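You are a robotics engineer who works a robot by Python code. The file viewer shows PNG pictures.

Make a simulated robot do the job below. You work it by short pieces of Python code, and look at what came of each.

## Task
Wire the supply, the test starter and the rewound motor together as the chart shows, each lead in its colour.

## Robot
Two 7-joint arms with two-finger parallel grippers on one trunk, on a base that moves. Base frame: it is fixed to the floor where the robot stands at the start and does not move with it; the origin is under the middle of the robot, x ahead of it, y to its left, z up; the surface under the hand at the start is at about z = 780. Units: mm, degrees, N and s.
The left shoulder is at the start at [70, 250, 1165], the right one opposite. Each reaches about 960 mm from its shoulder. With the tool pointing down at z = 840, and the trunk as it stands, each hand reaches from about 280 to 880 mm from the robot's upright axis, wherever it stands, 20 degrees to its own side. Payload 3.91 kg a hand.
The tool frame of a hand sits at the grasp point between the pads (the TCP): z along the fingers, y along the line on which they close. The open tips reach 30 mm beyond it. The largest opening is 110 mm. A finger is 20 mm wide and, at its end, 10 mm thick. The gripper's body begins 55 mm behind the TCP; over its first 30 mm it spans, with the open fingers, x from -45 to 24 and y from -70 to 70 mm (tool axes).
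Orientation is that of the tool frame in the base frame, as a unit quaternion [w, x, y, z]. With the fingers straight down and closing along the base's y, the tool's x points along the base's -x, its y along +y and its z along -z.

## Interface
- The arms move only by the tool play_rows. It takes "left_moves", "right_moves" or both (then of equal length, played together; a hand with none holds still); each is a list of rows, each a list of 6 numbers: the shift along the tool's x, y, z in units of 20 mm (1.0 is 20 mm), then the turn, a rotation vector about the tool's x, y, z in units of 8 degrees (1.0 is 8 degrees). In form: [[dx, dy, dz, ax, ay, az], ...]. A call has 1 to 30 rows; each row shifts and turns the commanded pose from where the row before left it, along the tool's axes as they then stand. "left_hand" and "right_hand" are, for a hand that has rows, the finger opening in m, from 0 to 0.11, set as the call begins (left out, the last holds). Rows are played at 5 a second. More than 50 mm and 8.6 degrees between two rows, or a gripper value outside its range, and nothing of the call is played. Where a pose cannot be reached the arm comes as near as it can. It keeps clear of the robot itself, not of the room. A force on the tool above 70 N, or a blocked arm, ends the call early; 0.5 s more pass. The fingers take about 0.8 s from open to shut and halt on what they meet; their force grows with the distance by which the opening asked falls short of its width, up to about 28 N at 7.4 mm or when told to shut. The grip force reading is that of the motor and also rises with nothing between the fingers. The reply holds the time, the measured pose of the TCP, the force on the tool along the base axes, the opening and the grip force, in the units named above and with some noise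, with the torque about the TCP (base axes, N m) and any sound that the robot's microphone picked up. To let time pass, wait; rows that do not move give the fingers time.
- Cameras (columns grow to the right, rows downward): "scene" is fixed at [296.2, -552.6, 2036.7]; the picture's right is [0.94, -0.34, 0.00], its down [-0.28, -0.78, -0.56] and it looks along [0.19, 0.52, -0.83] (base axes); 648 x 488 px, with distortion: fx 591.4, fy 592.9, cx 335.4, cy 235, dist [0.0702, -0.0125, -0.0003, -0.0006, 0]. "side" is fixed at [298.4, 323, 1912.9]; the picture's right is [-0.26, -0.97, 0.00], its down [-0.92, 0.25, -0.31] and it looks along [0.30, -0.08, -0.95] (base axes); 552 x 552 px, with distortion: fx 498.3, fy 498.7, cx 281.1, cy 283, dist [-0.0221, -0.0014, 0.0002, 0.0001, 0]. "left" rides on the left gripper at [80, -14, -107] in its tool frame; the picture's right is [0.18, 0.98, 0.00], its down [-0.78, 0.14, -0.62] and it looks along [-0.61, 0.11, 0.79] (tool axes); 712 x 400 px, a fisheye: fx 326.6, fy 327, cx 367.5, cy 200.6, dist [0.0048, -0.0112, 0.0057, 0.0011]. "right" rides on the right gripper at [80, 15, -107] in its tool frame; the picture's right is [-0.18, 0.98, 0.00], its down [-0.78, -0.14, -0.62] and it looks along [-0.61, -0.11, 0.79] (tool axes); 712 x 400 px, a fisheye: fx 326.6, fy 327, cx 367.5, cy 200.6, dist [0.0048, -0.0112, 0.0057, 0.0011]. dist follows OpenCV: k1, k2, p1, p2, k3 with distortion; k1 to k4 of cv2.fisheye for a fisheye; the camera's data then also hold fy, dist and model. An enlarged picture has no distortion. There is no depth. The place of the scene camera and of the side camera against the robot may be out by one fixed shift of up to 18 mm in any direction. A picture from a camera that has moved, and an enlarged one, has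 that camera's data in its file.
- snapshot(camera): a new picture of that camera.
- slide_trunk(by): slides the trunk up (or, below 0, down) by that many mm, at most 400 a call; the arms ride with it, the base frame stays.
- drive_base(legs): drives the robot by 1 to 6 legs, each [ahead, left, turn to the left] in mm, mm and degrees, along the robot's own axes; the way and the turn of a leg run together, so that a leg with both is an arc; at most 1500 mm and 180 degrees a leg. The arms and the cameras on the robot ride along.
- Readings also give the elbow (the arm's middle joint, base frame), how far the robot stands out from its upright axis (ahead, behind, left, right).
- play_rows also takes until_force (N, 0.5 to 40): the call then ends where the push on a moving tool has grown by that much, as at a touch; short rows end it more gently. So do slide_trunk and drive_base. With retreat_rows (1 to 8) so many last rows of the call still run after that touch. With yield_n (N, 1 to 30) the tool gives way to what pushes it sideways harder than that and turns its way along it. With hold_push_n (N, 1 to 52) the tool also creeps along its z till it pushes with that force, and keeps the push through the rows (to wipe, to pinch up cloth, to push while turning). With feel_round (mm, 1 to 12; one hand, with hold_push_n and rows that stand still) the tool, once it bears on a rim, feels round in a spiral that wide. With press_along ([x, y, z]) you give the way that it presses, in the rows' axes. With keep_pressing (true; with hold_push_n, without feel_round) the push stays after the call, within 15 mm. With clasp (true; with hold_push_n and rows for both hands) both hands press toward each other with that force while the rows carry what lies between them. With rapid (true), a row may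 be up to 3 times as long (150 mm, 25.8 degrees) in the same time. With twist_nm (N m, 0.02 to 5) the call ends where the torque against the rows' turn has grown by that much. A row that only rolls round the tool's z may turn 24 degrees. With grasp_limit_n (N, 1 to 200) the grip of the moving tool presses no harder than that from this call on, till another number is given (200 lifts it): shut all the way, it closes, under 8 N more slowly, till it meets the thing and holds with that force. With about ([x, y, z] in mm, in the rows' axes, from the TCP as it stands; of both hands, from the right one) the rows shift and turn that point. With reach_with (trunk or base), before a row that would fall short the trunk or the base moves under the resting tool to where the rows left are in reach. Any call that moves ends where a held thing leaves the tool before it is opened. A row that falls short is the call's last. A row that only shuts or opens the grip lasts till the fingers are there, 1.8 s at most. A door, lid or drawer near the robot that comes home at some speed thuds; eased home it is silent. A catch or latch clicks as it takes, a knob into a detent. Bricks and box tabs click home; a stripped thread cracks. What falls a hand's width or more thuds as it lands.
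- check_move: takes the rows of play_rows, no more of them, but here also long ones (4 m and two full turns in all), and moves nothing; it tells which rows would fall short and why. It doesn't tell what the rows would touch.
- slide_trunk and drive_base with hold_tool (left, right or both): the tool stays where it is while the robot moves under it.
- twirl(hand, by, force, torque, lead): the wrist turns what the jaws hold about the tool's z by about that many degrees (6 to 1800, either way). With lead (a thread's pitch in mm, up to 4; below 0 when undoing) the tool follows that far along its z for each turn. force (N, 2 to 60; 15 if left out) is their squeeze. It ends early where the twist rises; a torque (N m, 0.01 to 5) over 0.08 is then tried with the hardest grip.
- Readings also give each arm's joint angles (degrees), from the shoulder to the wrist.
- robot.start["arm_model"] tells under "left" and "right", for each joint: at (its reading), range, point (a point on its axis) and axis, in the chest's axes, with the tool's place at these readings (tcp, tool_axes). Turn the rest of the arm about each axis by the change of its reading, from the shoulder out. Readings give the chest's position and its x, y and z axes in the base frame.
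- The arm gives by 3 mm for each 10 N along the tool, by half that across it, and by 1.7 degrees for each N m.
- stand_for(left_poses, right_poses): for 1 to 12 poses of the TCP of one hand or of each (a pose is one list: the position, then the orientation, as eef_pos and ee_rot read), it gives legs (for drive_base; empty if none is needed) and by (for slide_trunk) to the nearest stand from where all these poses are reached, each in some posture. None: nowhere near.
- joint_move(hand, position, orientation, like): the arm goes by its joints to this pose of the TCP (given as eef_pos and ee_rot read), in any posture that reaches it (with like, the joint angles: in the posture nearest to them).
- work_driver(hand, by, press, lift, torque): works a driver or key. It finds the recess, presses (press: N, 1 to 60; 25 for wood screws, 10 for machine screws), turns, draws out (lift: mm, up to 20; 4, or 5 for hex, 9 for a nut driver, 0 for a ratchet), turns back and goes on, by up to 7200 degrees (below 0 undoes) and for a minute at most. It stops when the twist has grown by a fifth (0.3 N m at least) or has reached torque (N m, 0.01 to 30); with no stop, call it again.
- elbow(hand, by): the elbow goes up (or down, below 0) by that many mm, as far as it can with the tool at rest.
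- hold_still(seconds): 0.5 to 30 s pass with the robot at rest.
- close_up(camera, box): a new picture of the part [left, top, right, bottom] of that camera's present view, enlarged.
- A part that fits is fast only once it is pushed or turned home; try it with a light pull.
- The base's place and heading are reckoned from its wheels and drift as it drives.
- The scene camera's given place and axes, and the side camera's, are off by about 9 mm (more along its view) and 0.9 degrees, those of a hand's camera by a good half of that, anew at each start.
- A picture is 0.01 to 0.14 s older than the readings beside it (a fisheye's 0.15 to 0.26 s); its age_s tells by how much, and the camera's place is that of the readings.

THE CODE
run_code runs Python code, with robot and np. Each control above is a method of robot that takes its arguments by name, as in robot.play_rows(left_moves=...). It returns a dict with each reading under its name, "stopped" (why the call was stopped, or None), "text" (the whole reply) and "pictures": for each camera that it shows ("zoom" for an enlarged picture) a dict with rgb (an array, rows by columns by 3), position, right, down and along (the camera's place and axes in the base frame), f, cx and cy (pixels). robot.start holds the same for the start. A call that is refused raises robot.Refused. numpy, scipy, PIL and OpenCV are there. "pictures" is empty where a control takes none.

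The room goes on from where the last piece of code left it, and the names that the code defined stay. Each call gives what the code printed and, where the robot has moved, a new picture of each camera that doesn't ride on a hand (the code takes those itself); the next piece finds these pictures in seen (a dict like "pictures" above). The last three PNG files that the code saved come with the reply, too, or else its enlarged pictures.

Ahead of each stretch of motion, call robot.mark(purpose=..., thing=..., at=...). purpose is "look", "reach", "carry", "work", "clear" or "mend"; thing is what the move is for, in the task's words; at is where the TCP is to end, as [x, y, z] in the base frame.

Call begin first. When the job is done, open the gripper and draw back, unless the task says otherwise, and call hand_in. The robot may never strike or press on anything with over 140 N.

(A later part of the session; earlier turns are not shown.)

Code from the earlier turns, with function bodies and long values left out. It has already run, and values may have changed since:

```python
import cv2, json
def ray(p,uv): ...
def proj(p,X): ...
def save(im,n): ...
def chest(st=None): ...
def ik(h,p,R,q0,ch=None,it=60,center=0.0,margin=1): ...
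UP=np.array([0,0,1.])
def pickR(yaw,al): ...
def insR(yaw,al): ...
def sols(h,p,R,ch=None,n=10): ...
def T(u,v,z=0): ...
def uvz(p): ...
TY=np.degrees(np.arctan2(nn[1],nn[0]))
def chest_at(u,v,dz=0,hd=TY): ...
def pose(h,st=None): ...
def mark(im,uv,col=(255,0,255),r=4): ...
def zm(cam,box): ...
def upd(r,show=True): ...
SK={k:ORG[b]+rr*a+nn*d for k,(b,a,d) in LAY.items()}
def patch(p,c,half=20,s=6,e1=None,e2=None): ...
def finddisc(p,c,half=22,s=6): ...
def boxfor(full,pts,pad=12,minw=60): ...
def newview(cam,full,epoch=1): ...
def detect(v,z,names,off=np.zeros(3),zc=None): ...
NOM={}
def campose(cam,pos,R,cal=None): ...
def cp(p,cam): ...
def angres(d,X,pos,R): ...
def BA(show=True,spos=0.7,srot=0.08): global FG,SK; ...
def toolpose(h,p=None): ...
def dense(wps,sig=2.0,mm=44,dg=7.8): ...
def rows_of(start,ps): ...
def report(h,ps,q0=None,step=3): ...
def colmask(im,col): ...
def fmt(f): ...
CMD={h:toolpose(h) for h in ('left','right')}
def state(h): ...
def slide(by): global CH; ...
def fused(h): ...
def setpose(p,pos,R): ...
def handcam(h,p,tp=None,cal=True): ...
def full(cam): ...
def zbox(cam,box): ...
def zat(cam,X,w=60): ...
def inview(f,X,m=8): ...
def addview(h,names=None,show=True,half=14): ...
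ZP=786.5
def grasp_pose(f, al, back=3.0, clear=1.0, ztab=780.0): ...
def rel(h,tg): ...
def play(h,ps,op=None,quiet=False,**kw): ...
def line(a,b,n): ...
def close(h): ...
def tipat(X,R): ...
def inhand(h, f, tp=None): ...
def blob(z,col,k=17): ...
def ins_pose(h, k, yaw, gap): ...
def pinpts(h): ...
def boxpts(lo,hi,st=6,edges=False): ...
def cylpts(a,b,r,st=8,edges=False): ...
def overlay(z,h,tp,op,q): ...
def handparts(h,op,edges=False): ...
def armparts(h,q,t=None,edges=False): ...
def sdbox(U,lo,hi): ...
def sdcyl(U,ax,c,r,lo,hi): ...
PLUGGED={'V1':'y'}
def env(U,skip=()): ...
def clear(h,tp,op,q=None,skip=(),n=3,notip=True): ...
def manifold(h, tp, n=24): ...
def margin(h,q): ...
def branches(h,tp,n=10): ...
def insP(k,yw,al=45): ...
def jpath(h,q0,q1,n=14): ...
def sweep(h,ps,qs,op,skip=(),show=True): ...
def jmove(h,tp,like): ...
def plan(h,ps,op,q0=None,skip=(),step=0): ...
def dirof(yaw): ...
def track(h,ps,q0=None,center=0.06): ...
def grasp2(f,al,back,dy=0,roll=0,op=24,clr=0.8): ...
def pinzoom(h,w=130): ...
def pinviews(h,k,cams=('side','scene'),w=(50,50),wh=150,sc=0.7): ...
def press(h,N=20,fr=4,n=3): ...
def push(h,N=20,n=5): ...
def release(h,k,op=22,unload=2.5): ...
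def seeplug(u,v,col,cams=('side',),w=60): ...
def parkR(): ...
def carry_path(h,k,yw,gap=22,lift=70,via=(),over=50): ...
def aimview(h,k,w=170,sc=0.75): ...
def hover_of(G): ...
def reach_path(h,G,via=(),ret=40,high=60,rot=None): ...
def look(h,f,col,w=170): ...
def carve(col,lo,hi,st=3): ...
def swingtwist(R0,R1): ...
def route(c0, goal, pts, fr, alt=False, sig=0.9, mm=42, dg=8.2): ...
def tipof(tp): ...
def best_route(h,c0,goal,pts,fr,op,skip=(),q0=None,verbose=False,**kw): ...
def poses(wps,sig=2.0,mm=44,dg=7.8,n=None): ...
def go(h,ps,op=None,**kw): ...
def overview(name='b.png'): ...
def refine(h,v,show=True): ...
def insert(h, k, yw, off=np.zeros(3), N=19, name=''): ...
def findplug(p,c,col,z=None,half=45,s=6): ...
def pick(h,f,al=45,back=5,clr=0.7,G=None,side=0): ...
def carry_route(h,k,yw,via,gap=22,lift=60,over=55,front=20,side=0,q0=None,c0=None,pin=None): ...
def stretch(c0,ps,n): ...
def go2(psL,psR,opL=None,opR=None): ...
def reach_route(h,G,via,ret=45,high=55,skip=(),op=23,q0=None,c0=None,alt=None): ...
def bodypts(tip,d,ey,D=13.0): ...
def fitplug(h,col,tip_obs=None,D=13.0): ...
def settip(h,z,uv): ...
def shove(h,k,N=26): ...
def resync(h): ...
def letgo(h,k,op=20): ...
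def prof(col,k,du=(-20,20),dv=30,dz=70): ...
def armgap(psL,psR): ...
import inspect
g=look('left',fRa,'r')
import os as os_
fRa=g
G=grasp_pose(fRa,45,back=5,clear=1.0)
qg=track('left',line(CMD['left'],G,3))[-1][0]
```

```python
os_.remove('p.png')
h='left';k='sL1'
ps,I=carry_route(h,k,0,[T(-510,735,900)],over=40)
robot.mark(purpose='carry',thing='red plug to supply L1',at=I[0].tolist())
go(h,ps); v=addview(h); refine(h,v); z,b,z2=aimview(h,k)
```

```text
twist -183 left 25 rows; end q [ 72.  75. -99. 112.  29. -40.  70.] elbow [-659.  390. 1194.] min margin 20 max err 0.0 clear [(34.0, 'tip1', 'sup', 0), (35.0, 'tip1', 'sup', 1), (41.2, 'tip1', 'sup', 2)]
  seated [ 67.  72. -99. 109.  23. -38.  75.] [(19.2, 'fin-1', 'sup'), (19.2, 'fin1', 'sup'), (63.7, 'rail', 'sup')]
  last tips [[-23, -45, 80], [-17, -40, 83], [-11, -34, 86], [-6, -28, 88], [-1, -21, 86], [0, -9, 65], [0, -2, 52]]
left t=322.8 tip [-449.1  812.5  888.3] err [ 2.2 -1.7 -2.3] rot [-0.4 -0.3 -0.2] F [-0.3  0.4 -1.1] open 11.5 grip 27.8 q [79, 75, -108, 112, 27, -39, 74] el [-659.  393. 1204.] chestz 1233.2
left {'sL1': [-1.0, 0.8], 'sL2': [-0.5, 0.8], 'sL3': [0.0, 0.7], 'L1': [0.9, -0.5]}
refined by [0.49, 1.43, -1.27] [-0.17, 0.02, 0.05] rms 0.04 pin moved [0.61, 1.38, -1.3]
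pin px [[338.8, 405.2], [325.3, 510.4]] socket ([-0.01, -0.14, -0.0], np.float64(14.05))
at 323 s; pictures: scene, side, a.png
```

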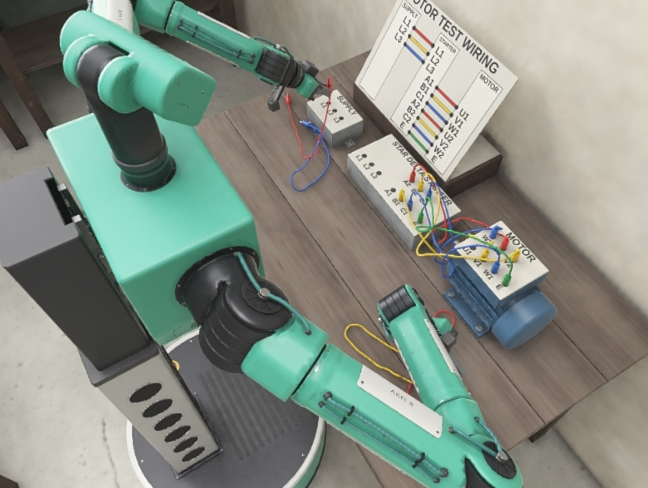

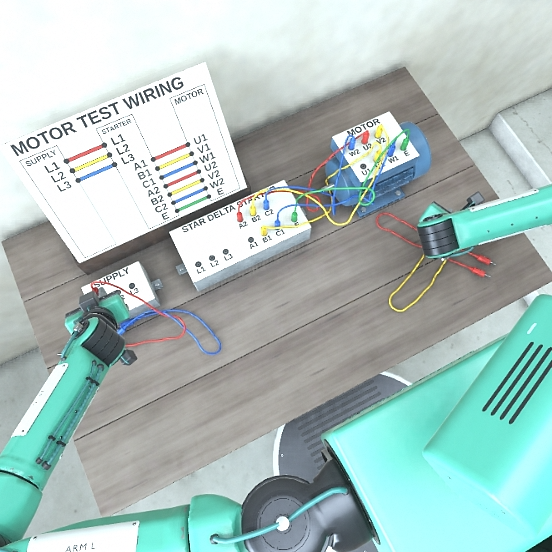

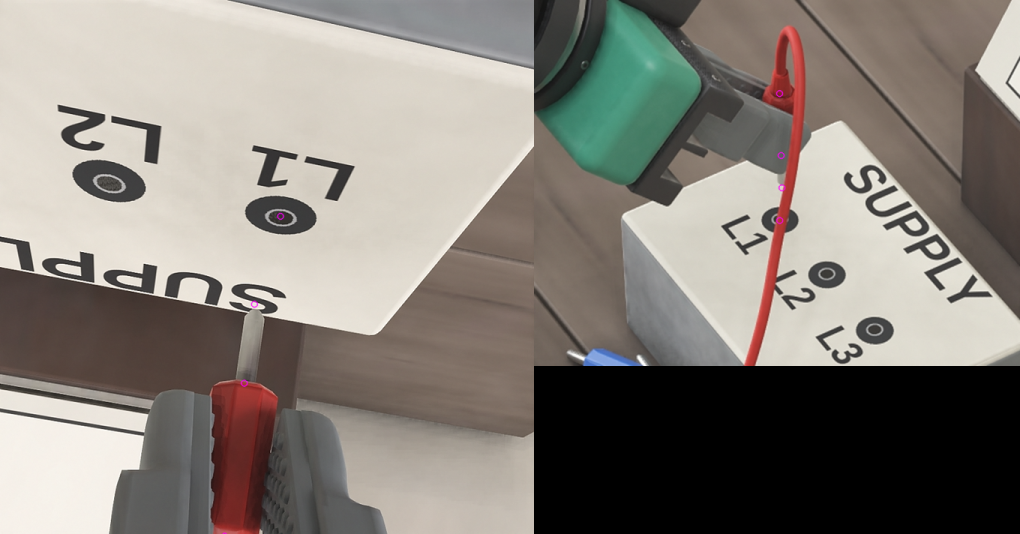

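```python
settip(h,z,np.array([253.3,308.5])/0.75)
def two(u,v,z_,w1=130,w2=130,name='b.png'):
    a=zat('scene',T(u,v,z_),w1)['rgb']; b=zat('side',T(u,v,z_),w2)['rgb']
    H=max(a.shape[0],b.shape[0]); pad=lambda i:np.pad(i,((0,H-i.shape[0]),(0,0),(0,0)))
    save(np.hstack([pad(a),pad(b)]),name)
two(-440,700,800,150,170)
f=full('left'); save(f['rgb'],'a.png')
```

```text
tip along -1.3 side -0.0
at 323 s; pictures: b.png, a.png
```

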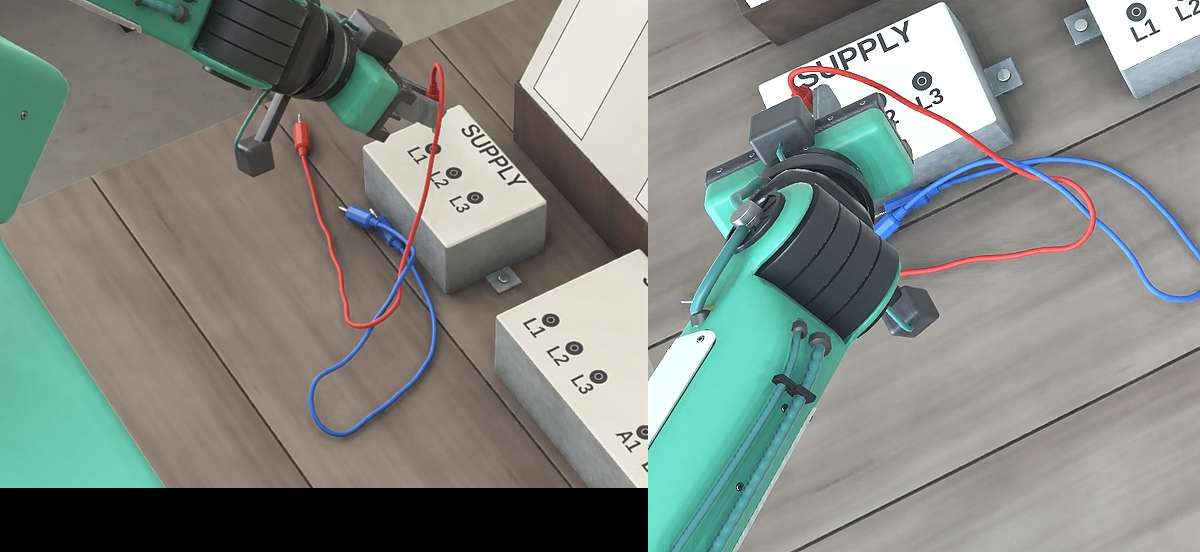

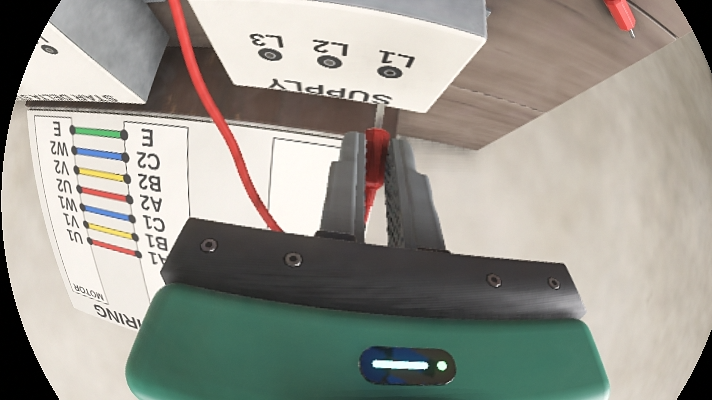

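```python
two(-430,735,790,55,60)
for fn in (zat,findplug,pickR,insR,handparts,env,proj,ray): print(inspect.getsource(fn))
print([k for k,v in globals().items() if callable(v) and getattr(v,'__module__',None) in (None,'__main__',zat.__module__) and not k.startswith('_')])
```

```text
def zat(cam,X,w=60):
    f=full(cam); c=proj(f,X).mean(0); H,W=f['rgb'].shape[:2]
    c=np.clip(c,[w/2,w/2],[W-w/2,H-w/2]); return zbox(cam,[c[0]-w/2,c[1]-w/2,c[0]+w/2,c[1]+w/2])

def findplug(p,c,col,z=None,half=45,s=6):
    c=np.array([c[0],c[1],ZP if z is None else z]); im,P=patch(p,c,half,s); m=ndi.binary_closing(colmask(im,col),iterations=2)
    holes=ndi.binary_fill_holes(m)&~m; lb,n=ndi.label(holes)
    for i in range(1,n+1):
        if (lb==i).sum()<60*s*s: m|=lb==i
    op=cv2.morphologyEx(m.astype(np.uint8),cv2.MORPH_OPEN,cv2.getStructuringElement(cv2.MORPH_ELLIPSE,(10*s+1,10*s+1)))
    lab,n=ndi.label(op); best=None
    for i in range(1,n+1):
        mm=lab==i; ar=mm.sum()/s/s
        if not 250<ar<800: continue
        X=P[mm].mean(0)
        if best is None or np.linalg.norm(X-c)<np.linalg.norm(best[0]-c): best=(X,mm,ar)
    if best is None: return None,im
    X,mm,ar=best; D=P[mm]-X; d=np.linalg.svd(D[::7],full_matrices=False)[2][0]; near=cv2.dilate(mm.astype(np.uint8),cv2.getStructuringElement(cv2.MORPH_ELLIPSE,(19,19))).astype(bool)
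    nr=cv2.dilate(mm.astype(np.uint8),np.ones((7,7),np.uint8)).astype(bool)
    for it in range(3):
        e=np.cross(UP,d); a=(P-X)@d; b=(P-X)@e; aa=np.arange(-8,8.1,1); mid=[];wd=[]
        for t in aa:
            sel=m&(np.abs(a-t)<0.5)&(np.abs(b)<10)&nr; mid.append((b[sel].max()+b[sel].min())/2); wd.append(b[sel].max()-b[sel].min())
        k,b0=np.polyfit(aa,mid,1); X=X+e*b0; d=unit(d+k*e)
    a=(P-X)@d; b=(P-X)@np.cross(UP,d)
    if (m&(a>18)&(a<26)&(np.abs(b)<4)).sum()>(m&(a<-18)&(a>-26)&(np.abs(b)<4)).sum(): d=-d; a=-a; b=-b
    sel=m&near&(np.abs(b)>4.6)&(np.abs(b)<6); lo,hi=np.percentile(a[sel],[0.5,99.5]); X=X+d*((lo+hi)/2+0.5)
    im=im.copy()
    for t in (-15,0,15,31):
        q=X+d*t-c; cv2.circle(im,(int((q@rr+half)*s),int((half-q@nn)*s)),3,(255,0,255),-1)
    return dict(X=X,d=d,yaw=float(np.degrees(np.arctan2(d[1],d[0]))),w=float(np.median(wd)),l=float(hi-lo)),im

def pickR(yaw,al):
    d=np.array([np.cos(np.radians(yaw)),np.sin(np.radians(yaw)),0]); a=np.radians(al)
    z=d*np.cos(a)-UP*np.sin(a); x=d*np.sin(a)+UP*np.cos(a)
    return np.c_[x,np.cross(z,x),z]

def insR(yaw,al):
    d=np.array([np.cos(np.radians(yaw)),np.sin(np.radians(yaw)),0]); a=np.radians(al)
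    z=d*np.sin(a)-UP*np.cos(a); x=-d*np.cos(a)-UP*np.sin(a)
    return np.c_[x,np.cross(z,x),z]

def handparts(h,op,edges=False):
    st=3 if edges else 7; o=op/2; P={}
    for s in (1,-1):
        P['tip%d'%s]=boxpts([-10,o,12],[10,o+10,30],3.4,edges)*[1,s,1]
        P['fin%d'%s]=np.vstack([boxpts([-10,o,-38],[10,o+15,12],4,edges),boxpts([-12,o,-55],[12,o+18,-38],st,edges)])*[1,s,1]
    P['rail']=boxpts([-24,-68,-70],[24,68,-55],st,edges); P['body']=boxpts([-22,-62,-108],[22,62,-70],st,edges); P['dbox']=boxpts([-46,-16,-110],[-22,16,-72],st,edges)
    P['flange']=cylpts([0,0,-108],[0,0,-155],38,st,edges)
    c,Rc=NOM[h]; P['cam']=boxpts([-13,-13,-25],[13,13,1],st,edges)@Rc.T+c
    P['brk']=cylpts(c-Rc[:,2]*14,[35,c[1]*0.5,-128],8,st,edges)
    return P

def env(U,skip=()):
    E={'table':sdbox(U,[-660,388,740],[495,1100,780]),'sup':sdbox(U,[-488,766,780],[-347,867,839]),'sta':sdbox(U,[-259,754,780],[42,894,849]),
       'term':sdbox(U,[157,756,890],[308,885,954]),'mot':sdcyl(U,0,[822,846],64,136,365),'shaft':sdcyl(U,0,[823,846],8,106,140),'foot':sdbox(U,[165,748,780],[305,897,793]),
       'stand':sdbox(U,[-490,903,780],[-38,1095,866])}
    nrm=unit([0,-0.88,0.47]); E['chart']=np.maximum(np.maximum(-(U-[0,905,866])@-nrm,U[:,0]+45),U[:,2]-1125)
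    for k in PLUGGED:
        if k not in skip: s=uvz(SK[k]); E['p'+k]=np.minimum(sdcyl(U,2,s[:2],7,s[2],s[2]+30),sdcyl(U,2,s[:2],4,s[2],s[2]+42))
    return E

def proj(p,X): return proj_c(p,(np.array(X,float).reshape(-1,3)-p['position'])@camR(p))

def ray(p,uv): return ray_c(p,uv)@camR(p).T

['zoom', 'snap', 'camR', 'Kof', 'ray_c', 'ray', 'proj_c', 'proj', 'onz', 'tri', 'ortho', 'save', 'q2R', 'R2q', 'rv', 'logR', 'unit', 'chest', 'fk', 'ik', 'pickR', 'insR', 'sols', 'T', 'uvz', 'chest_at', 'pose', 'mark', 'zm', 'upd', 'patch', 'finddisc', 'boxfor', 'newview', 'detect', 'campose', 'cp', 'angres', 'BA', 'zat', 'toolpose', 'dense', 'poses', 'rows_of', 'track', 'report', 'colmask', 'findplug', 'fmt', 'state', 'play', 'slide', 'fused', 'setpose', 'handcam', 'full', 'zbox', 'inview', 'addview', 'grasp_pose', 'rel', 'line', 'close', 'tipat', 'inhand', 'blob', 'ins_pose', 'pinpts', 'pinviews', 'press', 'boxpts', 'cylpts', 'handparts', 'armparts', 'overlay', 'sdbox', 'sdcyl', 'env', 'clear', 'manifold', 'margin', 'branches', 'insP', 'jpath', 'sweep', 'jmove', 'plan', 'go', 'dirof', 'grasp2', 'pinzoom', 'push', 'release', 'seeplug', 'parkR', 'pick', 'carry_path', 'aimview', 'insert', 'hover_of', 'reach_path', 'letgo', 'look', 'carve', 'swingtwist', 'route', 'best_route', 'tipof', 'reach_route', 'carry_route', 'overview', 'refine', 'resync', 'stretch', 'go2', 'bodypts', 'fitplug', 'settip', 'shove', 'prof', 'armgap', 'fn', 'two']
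at 323 s; pictures: b.png
```

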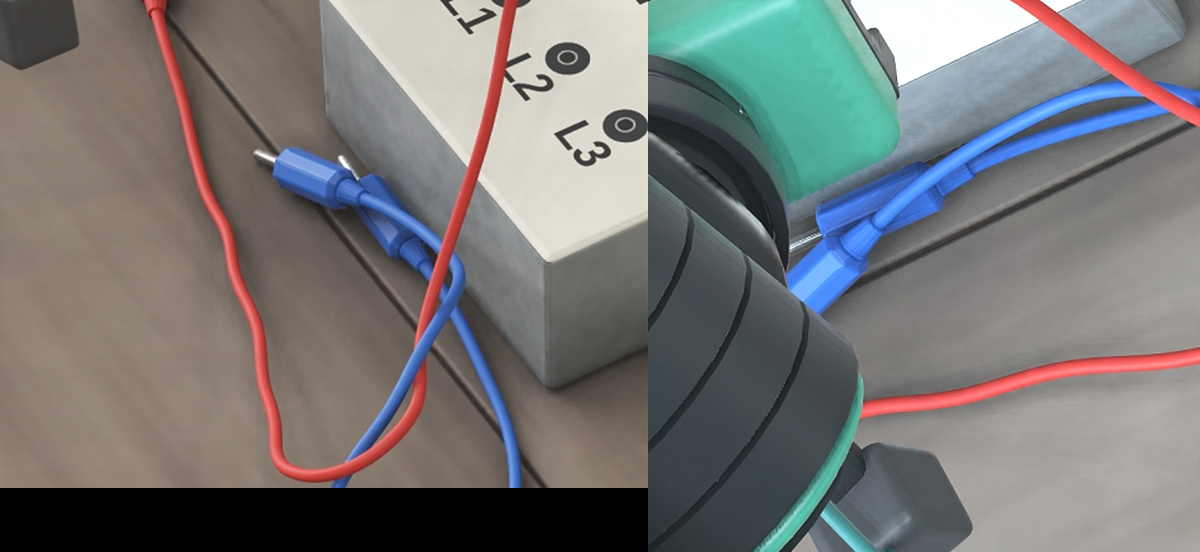

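```python
r,d=insert('left','sL1',0,name='red',N=20)
two(-440,780,830,90,120)
```

```text
stopped in row 13  heard snap pin-socket [ -0.2  -1.5 -15. ]
left t=326.6 tip [-451.4  813.   852.1] err [ 2.7 -1.9  0.2] rot [-0.2 -0.6 -0.3] F [ 2.  -3.7  3.1] open 11.5 grip 28.4 q [73, 73, -106, 109, 20, -36, 78] el [-656.  400. 1186.] chestz 1234.6
at 327 s; pictures: scene, side, b.png
```

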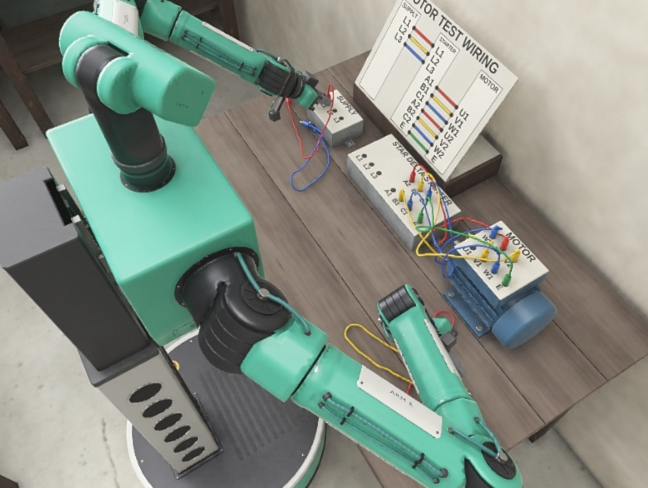

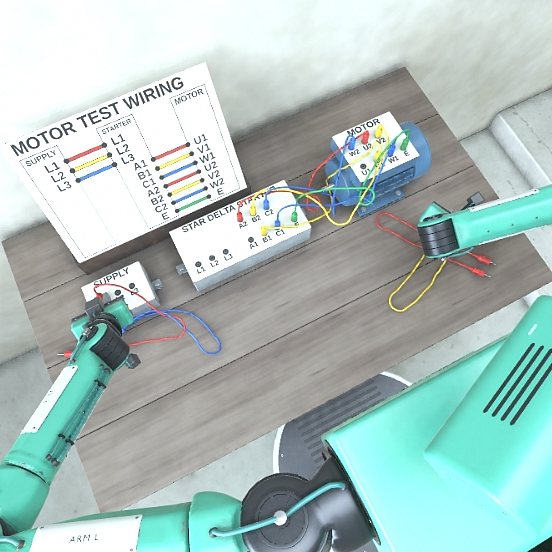

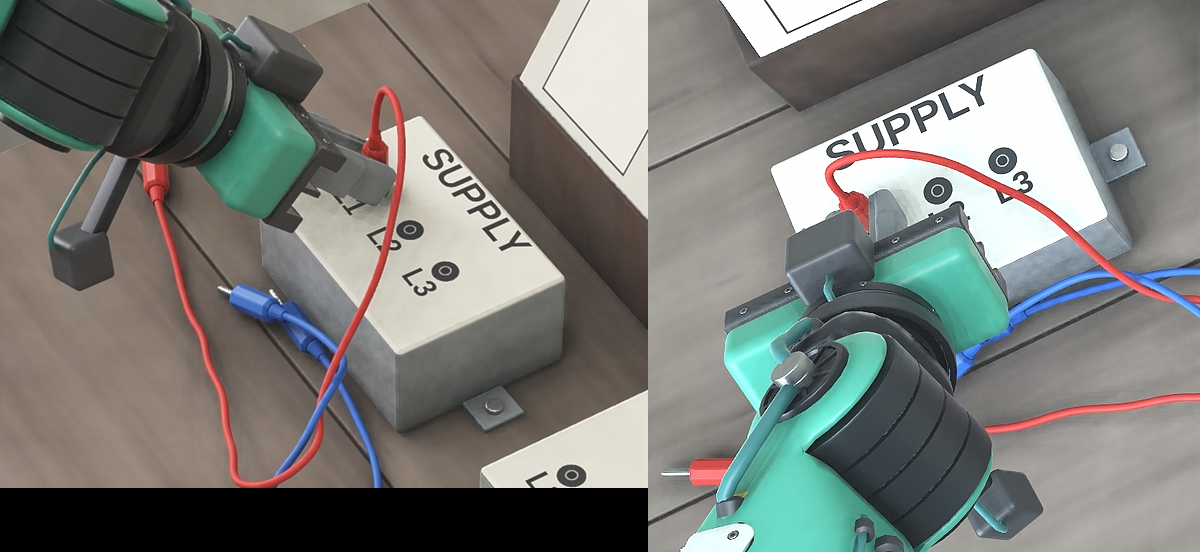

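```python
PLUGGED['sL1']='r'; letgo('left','sL1',20); resync('left')
def omap(u,v,half=200,s=1.6,z=783,ws=(190,230),name='b.png'):
    ims=[]
    for c,w in zip(('scene','side'),ws):
        im,P=patch(zat(c,T(u,v,z),w),T(u,v,z),half,s); im=np.ascontiguousarray(im)
        for a in range(-2000,2000,50):
            x=int((a-u+half)*s); y=int((half-(a-v))*s)
            if 0<=x<im.shape[1]: cv2.line(im,(x,0),(x,8),(0,0,0),1); cv2.putText(im,str(a),(x-16,20),0,0.4,(0,0,0),1)
            if 0<=y<im.shape[0]: cv2.line(im,(0,y),(8,y),(0,0,0),1); cv2.putText(im,str(a),(10,y+4),0,0.4,(0,0,0),1)
            for b in range(-2000,2000,50):
                y=int((half-(b-v))*s)
                if 0<=x<im.shape[1] and 0<=y<im.shape[0]: cv2.circle(im,(x,y),1,(255,255,255),-1)
        ims.append(im)
    save(np.hstack(ims),name)
try: omap(-390,690,220,1.6)
except Exception as e: print(e); omap(-390,690,220,2)
```

```text
left t=328.0 tip [-451.5  812.5  852.6] err [ 2.8 -2.4  0.7] rot [ 0.  -0.6 -0.1] F [-0.7  0.2  0.3] open 20.2 grip 0.0 q [73, 73, -106, 109, 20, -37, 79] el [-657.  403. 1186.] chestz 1234.4 None
at 328 s; pictures: scene, side, b.png
```

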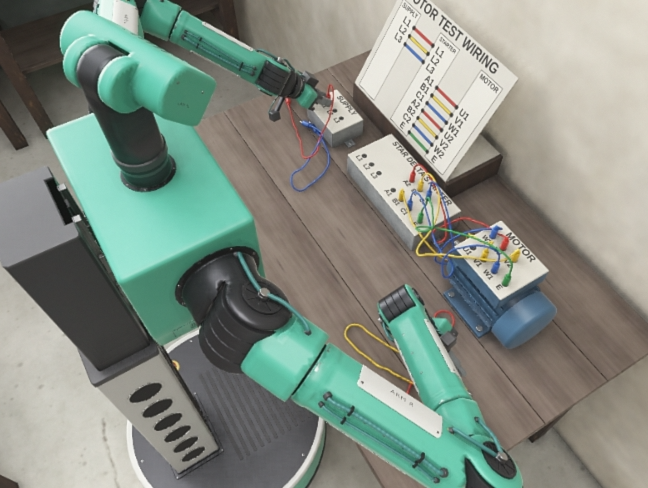

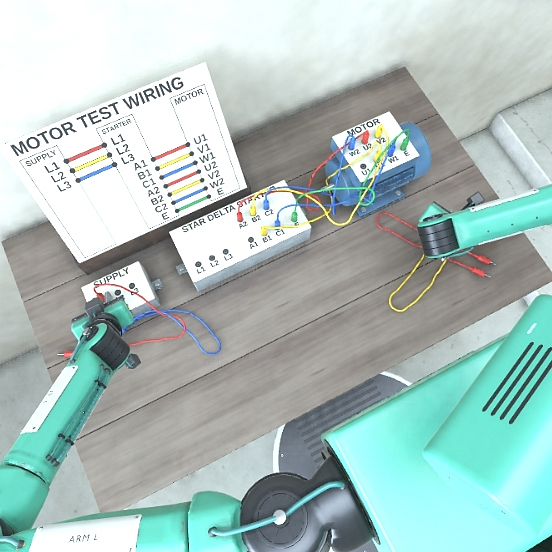

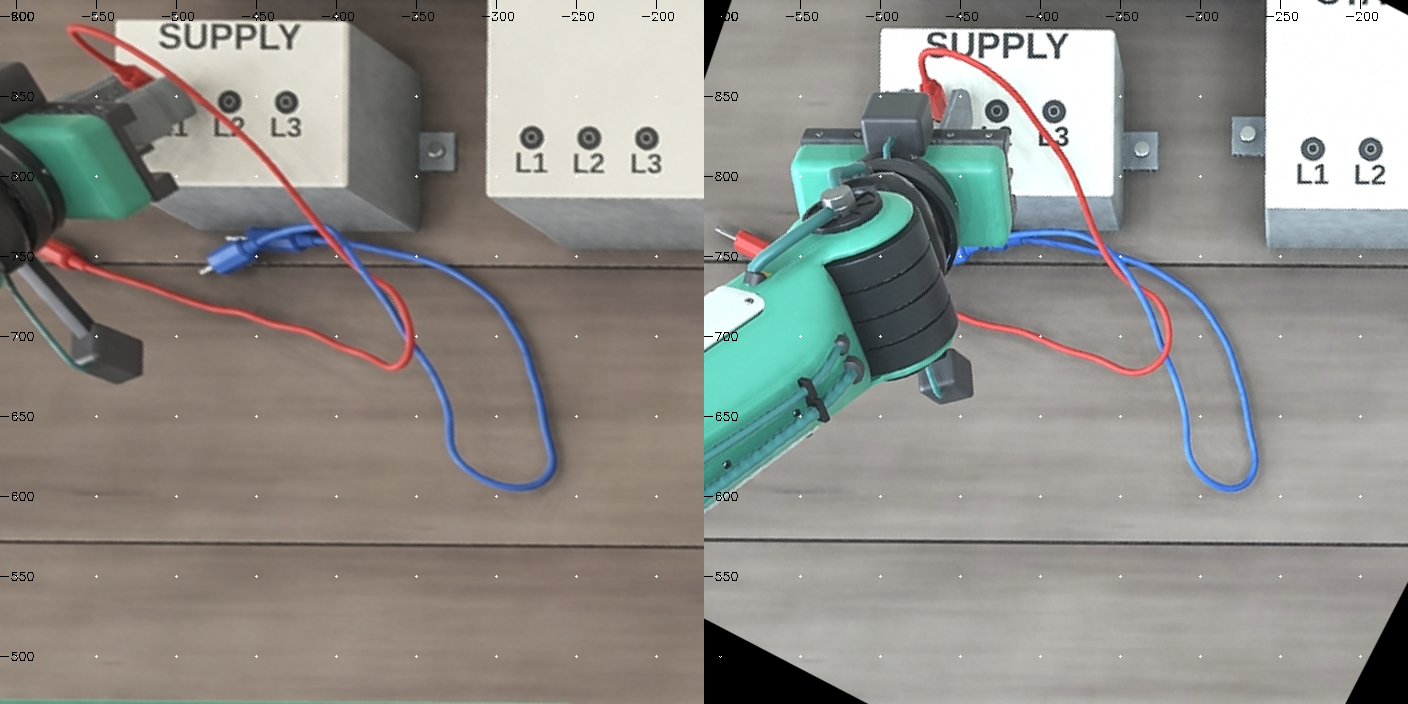

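```python
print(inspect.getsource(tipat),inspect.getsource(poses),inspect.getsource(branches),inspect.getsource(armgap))
U=carve('b',(-340,590,778),(-250,730,830),2)
for v0 in range(610,725,15):
    m=np.abs(U[:,1]-v0)<2
    A=U[m&(U[:,0]>-300+(0 if v0<690 else -15))&(U[:,2]<795)]; B=U[m&(U[:,2]>=795)]
    print(v0, np.median(A,0) if len(A) else None, np.median(B,0) if len(B) else None)
def cabpose(u,v,yw,al,z=781):
    R=insR(TY+yw,al); return T(u,v,z)-R@np.array([10,0,30.]),R
GC=cabpose(-273,668,17,25)
VERB=True
ps,qg=reach_route('left',GC,[T(-400,720,930)],high=50,skip=('sL1',))
def dragp(G,pts,yws,al=25):
    w=[G]+[cabpose(u,v,yw,al,z) for (u,v,z),yw in zip(pts,yws)]
    return poses(w,sig=0.9,mm=22,dg=8)
pd=dragp(GC,[(-268,655,795),(-235,585,800),(-150,520,800),(10,495,795),(20,495,785)],[17,25,45,70,70])
qd=plan('left',pd,4,qg)
for nm,(u,v,yw) in dict(BB=(-250,590,60),BA=(-150,530,75)).items():
    f=dict(X=T(u,v,ZP),d=dirof(TY+yw),yaw=TY+yw); G=grasp_pose(f,45,back=5)
    print(nm); p_,q_=reach_route('left',G,[T((u+20)/2,510,900)],high=30,q0=qd,c0=pd[-1])
    for k in ('sL3','L3'):
        carry_route('left',k,0,[T((u+uvz(SK[k])[0])/2,660,930)],q0=q_,c0=G,pin=inhand('left',f,G),over=40)
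```

```text
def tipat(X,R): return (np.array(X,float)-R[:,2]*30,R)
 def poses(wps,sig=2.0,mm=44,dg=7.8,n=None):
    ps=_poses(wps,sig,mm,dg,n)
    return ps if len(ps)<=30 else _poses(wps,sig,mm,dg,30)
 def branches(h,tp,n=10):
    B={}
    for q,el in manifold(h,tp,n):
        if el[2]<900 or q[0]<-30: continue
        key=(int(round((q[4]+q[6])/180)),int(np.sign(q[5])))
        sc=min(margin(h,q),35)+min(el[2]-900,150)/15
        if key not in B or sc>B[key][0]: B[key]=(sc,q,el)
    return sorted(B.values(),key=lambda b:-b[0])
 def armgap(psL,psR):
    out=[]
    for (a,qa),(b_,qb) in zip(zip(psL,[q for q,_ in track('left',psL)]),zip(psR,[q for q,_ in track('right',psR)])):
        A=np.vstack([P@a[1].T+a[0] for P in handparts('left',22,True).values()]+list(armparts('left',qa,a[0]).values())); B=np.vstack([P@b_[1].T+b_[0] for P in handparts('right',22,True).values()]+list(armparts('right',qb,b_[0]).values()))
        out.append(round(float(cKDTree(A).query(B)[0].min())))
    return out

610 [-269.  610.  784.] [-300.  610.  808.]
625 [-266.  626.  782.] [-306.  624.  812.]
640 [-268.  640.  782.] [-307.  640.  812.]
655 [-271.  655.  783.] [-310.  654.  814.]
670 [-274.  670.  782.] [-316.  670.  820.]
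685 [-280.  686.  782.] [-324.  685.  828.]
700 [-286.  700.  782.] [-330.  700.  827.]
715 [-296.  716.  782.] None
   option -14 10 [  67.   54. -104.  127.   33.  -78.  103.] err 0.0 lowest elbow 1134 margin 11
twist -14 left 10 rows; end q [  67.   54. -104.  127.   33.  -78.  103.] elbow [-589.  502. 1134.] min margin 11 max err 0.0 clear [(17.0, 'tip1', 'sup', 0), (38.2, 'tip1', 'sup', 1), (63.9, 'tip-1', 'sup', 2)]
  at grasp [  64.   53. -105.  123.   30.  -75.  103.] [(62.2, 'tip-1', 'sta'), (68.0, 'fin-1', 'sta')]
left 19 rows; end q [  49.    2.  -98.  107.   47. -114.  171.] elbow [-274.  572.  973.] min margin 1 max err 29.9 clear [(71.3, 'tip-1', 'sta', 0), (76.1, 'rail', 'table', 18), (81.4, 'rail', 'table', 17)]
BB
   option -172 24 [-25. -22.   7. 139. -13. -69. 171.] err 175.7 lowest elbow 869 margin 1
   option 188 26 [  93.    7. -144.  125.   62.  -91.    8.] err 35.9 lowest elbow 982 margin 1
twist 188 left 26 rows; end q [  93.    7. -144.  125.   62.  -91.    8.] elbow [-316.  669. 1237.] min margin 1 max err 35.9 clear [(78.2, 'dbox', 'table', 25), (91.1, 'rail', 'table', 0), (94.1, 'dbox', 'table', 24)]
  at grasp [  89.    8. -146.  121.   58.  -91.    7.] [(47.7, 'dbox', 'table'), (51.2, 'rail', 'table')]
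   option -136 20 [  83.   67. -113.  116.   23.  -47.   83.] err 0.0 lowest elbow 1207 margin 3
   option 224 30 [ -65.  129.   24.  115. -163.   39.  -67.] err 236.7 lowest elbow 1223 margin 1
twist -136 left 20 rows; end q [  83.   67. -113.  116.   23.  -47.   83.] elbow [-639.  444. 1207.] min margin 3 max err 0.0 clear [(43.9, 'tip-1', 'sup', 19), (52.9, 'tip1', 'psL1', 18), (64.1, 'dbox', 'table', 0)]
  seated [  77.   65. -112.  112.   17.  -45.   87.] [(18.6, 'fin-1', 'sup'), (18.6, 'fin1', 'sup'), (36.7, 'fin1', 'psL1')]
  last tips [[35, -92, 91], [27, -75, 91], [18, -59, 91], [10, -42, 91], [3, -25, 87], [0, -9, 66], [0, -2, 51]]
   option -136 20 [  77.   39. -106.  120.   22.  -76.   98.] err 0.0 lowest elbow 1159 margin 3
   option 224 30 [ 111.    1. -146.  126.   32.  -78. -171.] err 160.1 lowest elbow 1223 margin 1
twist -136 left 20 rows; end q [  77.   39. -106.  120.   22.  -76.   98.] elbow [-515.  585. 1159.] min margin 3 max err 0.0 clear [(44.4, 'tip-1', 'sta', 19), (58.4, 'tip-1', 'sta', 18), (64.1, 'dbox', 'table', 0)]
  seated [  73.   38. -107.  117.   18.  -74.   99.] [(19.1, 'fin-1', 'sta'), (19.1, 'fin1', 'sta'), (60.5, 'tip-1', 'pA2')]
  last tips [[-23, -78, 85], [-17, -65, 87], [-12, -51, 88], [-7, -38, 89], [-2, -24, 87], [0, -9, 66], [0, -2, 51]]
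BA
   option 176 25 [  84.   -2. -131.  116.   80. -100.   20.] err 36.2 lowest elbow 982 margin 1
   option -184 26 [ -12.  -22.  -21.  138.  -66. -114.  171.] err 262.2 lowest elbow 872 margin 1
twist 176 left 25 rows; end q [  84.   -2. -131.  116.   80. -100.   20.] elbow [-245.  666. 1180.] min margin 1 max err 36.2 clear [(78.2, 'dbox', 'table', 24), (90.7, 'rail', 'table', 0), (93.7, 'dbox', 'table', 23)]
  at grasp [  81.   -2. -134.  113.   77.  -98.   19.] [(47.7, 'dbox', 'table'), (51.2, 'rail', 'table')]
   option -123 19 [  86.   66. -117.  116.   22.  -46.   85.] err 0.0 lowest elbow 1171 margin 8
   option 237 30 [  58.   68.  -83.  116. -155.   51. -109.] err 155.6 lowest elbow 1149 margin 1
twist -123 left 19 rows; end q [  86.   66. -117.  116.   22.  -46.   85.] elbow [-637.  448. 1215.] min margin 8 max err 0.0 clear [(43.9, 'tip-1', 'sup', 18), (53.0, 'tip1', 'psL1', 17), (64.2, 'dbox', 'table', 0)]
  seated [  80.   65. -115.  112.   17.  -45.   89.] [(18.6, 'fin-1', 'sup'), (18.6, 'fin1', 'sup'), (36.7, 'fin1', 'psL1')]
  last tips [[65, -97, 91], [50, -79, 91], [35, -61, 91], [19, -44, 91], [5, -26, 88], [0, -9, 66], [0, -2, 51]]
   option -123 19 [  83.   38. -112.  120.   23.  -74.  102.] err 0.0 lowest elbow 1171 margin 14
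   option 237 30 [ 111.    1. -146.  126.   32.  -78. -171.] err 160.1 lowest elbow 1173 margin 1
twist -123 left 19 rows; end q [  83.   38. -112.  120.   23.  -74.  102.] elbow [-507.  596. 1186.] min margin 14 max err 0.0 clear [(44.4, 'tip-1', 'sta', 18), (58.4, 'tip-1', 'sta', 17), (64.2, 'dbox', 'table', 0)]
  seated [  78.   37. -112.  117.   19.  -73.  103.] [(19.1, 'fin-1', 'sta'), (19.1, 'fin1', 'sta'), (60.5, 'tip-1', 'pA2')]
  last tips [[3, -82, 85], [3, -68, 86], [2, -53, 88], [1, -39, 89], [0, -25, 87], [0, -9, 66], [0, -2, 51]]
at 328 s; pictures: 698_zoom.png, 699_zoom.png
```

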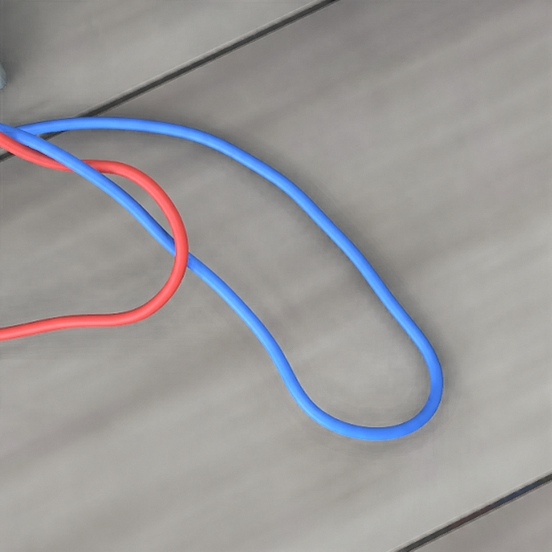

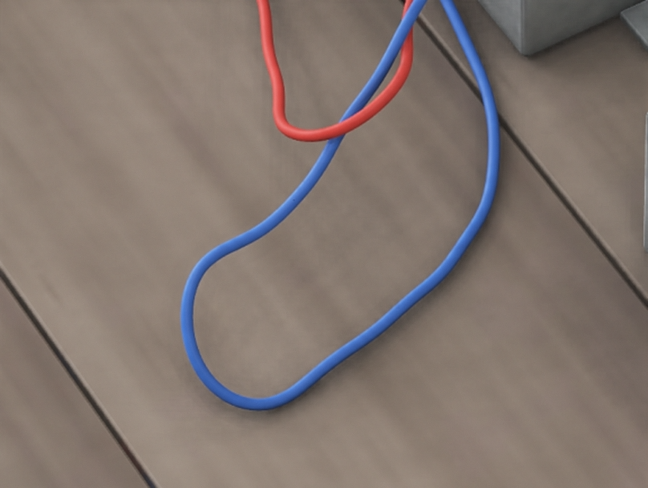

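```python
def cabpose(u,v,yw,al,z=781):
    R=pickR(TY+yw,al); return T(u,v,z)-R@np.array([-10,0,30.]),R
GC=cabpose(-272.5,664,14,65,780.8)
ps,qg=reach_route('left',GC,[T(-380,715,945)],high=70,skip=('sL1',))
print([uvz(tipof(p)).round().astype(int).tolist() for p in ps])
print([uvz(p[0]+p[1]@NOM['left'][0]).round().astype(int).tolist() for p in ps])
pd=dragp(GC,[(-268,650,795),(-235,580,800),(-150,520,800),(10,495,795),(20,495,784)],[14,22,42,62,62],al=65)
qd=plan('left',pd,4,qg)
for nm,(u,v,yw) in dict(BB=(-250,590,60),BA=(-150,530,75)).items():
    f=dict(X=T(u,v,ZP),d=dirof(TY+yw),yaw=TY+yw); G=grasp_pose(f,45,back=5)
    print(nm); p_,q_=reach_route('left',G,[T((u+20)/2,510,870)],high=20,q0=qd,c0=pd[-1])
```

```text
option 168 25 [  81.   51. -121.  127.   34.  -71.  -71.] err 0.0 lowest elbow 1183 margin 8
   option -192 27 [ -4. -22.   9. 127. -20. -93. 171.] err 5.1 lowest elbow 838 margin 1
twist 168 left 25 rows; end q [  81.   51. -121.  127.   34.  -71.  -71.] elbow [-579.  531. 1183.] min margin 8 max err 0.0 clear [(17.4, 'tip-1', 'sup', 0), (37.5, 'tip-1', 'sup', 1), (43.5, 'tip-1', 'sup', 2)]
  at grasp [  77.   50. -120.  123.   31.  -69.  -71.] [(67.1, 'tip1', 'sta'), (71.9, 'rail', 'table')]
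[[-452, 800, 864], [-449, 779, 884], [-442, 771, 892], [-435, 765, 898], [-428, 759, 904], [-421, 752, 910], [-415, 746, 916], [-408, 740, 921], [-401, 734, 927], [-394, 727, 933], [-387, 721, 939], [-379, 715, 943], [-370, 710, 941], [-359, 705, 937], [-349, 700, 932], [-339, 695, 928], [-328, 689, 924], [-318, 684, 920], [-307, 679, 916], [-297, 674, 912], [-287, 669, 907], [-276, 664, 901], [-273, 664, 866], [-273, 667, 834], [-273, 668, 818]]
[[-438, 646, 902], [-439, 625, 924], [-443, 617, 934], [-446, 612, 943], [-450, 609, 953], [-453, 606, 964], [-455, 604, 976], [-456, 604, 989], [-456, 605, 1002], [-456, 606, 1016], [-454, 609, 1030], [-450, 613, 1043], [-442, 618, 1048], [-432, 623, 1052], [-421, 629, 1056], [-409, 635, 1059], [-394, 642, 1061], [-379, 648, 1062], [-362, 653, 1063], [-344, 658, 1063], [-325, 663, 1062], [-305, 667, 1058], [-294, 672, 1024], [-292, 676, 992], [-291, 679, 976]]
left 19 rows; end q [  58.   -2. -107.  108.   54. -112.   -2.] elbow [-244.  604. 1017.] min margin 1 max err 0.0 clear [(75.1, 'rail', 'table', 18), (75.7, 'tip1', 'sta', 0), (80.8, 'rail', 'table', 17)]
BB
   option 2 10 [  81.   19. -132.  125.   53. -106.   -1.] err 0.0 lowest elbow 1024 margin 2
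twist 2 left 10 rows; end q [  81.   19. -132.  125.   53. -106.   -1.] elbow [-396.  647. 1165.] min margin 2 max err 0.0 clear [(78.2, 'dbox', 'table', 9), (90.0, 'rail', 'table', 0), (93.6, 'dbox', 'table', 8)]
  at grasp [  79.   19. -134.  121.   50. -103.   -2.] [(47.7, 'dbox', 'table'), (51.2, 'rail', 'table')]
BA
   option -11 8 [  75.    4. -123.  116.   73. -111.   17.] err 0.0 lowest elbow 1024 margin 2
twist -11 left 8 rows; end q [  75.    4. -123.  116.   73. -111.   17.] elbow [-289.  655. 1124.] min margin 2 max err 0.0 clear [(78.2, 'dbox', 'table', 7), (88.1, 'rail', 'table', 0), (91.9, 'dbox', 'table', 6)]
  at grasp [  74.    4. -127.  113.   70. -108.   16.] [(47.7, 'dbox', 'table'), (51.2, 'rail', 'table')]
at 328 s; pictures: none, as the robot has not moved
```

```python
VERB=False
GC=cabpose(-272.5,664,14,70,780.8)
ps,qg=reach_route('left',GC,[T(-380,715,945)],high=70,skip=('sL1',))
robot.mark(purpose='mend',thing='blue lead, whose plugs lie against the supply box',at=GC[0].tolist())
go('left',ps,20)
z=zat('left',T(-272.5,664,782),200); im,P=patch(z,T(-272.5,664,782),45,6); m=colmask(im,'b'); U=uvz(P[m])
for v0 in range(640,700,8):
    s=(np.abs(U[:,1]-v0)<1)&(U[:,0]>-292); print(v0, np.round([U[s,0].min(),U[s,0].max()],1) if s.any() else None,end='; ')
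save(np.hstack([im,cv2.resize(z['rgb'],(540,540))]),'a.png')
omap(-390,690,220,1.6)
```

```text
twist 168 left 25 rows; end q [  82.   52. -119.  125.   42.  -68.  -76.] elbow [-581.  529. 1189.] min margin 11 max err 0.0 clear [(17.4, 'tip-1', 'sup', 0), (37.6, 'tip-1', 'sup', 1), (43.6, 'tip-1', 'sup', 2)]
  at grasp [  78.   50. -119.  122.   38.  -66.  -76.] [(66.4, 'tip1', 'sta'), (71.2, 'fin1', 'sta')]
left t=333.4 tip [-274.   672.3  818. ] err [-0.3  3.4  0.6] rot [-0.4  0.4  0.2] F [-0.2  0.4  0. ] open 20.2 grip 0.1 q [87, 50, -126, 125, 43, -65, -73] el [-572.  544. 1211.] chestz 1240.1
640 [-271.9 -267.8]; 648 [-273.4 -269.2]; 656 [-274.8 -270.6]; 664 [-276.6 -272.2]; 672 [-279.1 -274.6]; 680 [-281.4 -276.9]; 688 [-284.3 -279.4]; 696 [-288.1 -282.8];
at 333 s; pictures: scene, side, a.png, b.png
```

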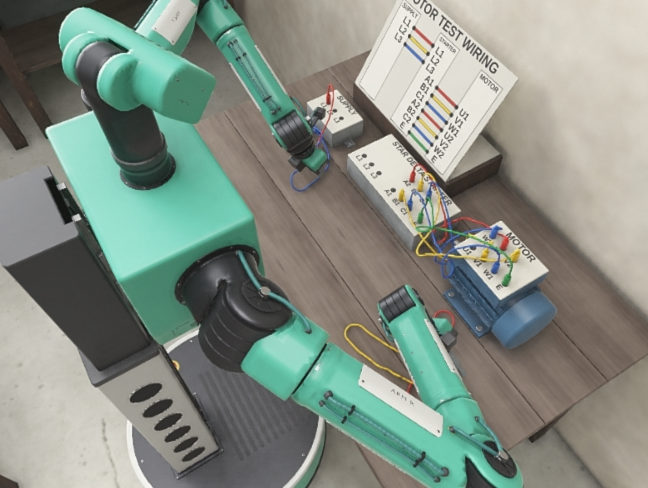

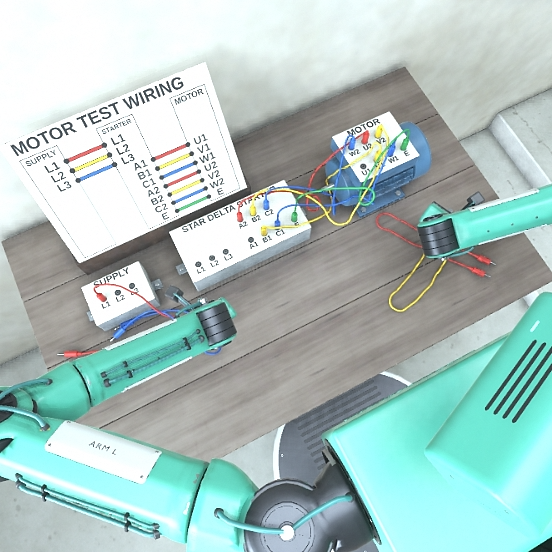

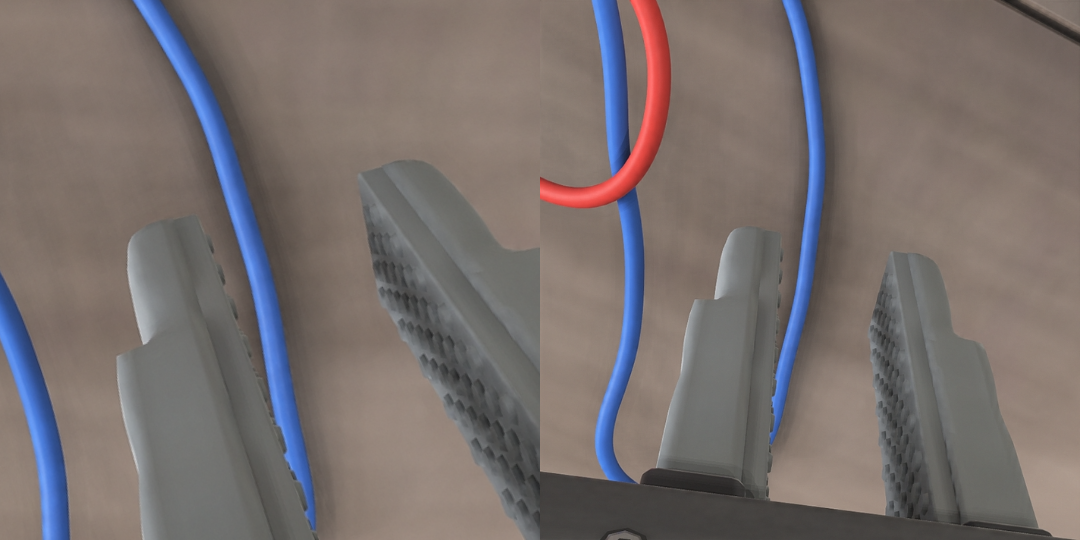

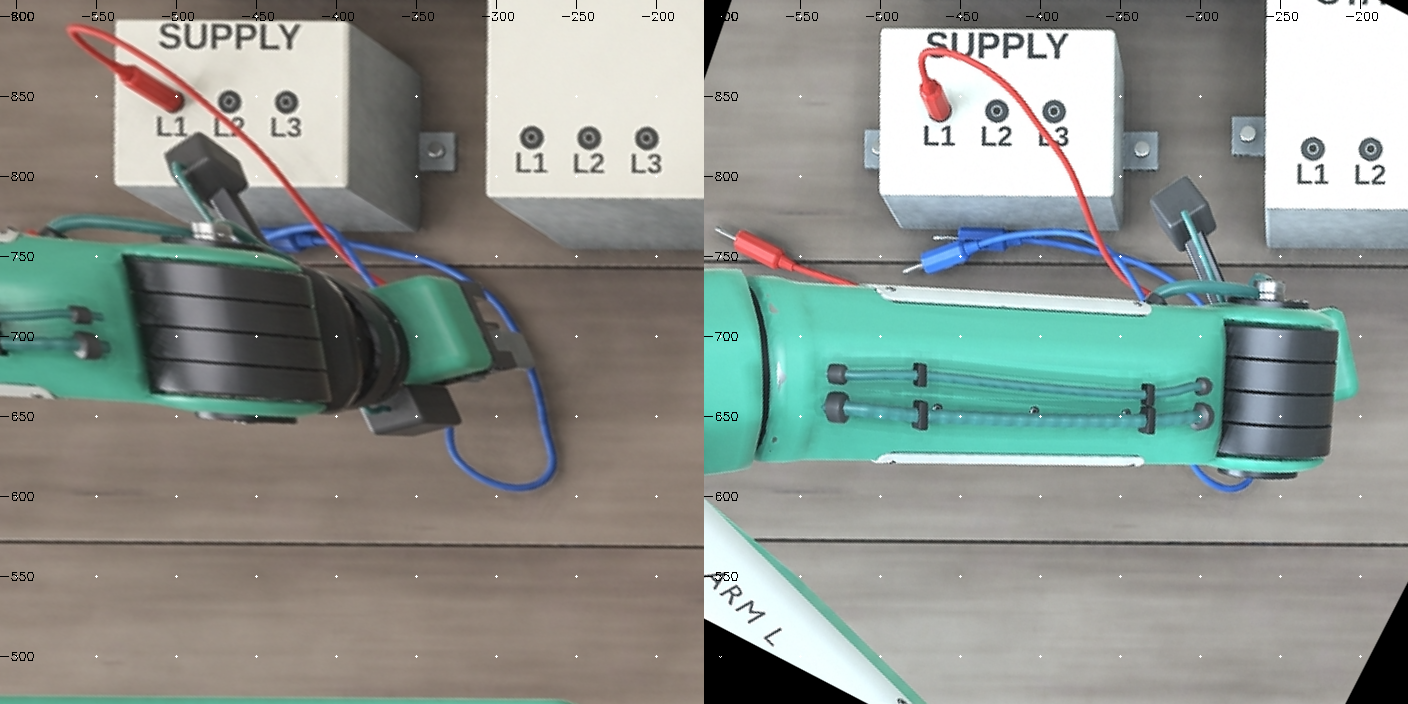

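```python
h='left'
GC=cabpose(-274,662,14,86,780.0); Gr=rel(h,GC)
ps=line(CMD[h],(Gr[0]+UP*4,Gr[1]),3)+[(Gr[0]+UP*d,Gr[1]) for d in (2,0.5,-0.7,-1.8)]
r=upd(robot.play_rows(left_moves=rows_of(CMD[h],ps),until_force=3),False); print(r['stopped']); print(state(h))
t,R,_=fused(h); print('corner',uvz(t+R@[-10,0,30]))
CMD[h]=(np.r_[Gr[0][:2],t[2]],Gr[1]) if r['stopped'] else ps[-1]
z=zat('left',T(-274,662,782),150); save(z['rgb'],'a.png')
```

```text
stopped in row 7 (left hand): the force on the tool changed by as much as was asked; the commanded pose now lies on the row's line, as far along as the tool got
left t=336.2 tip [-276.2  671.3  781.5] err [ -4.5  10.2 -34.3] rot [-7.4 14.5  0.2] F [ 1.2 -0.3  1.6] open 20.5 grip 0.1 q [85, 48, -123, 114, 65, -58, -90] el [-567.  546. 1198.] chestz 1237.5
corner [-273.6  661.8  780.8]
at 336 s; pictures: scene, side, a.png
```

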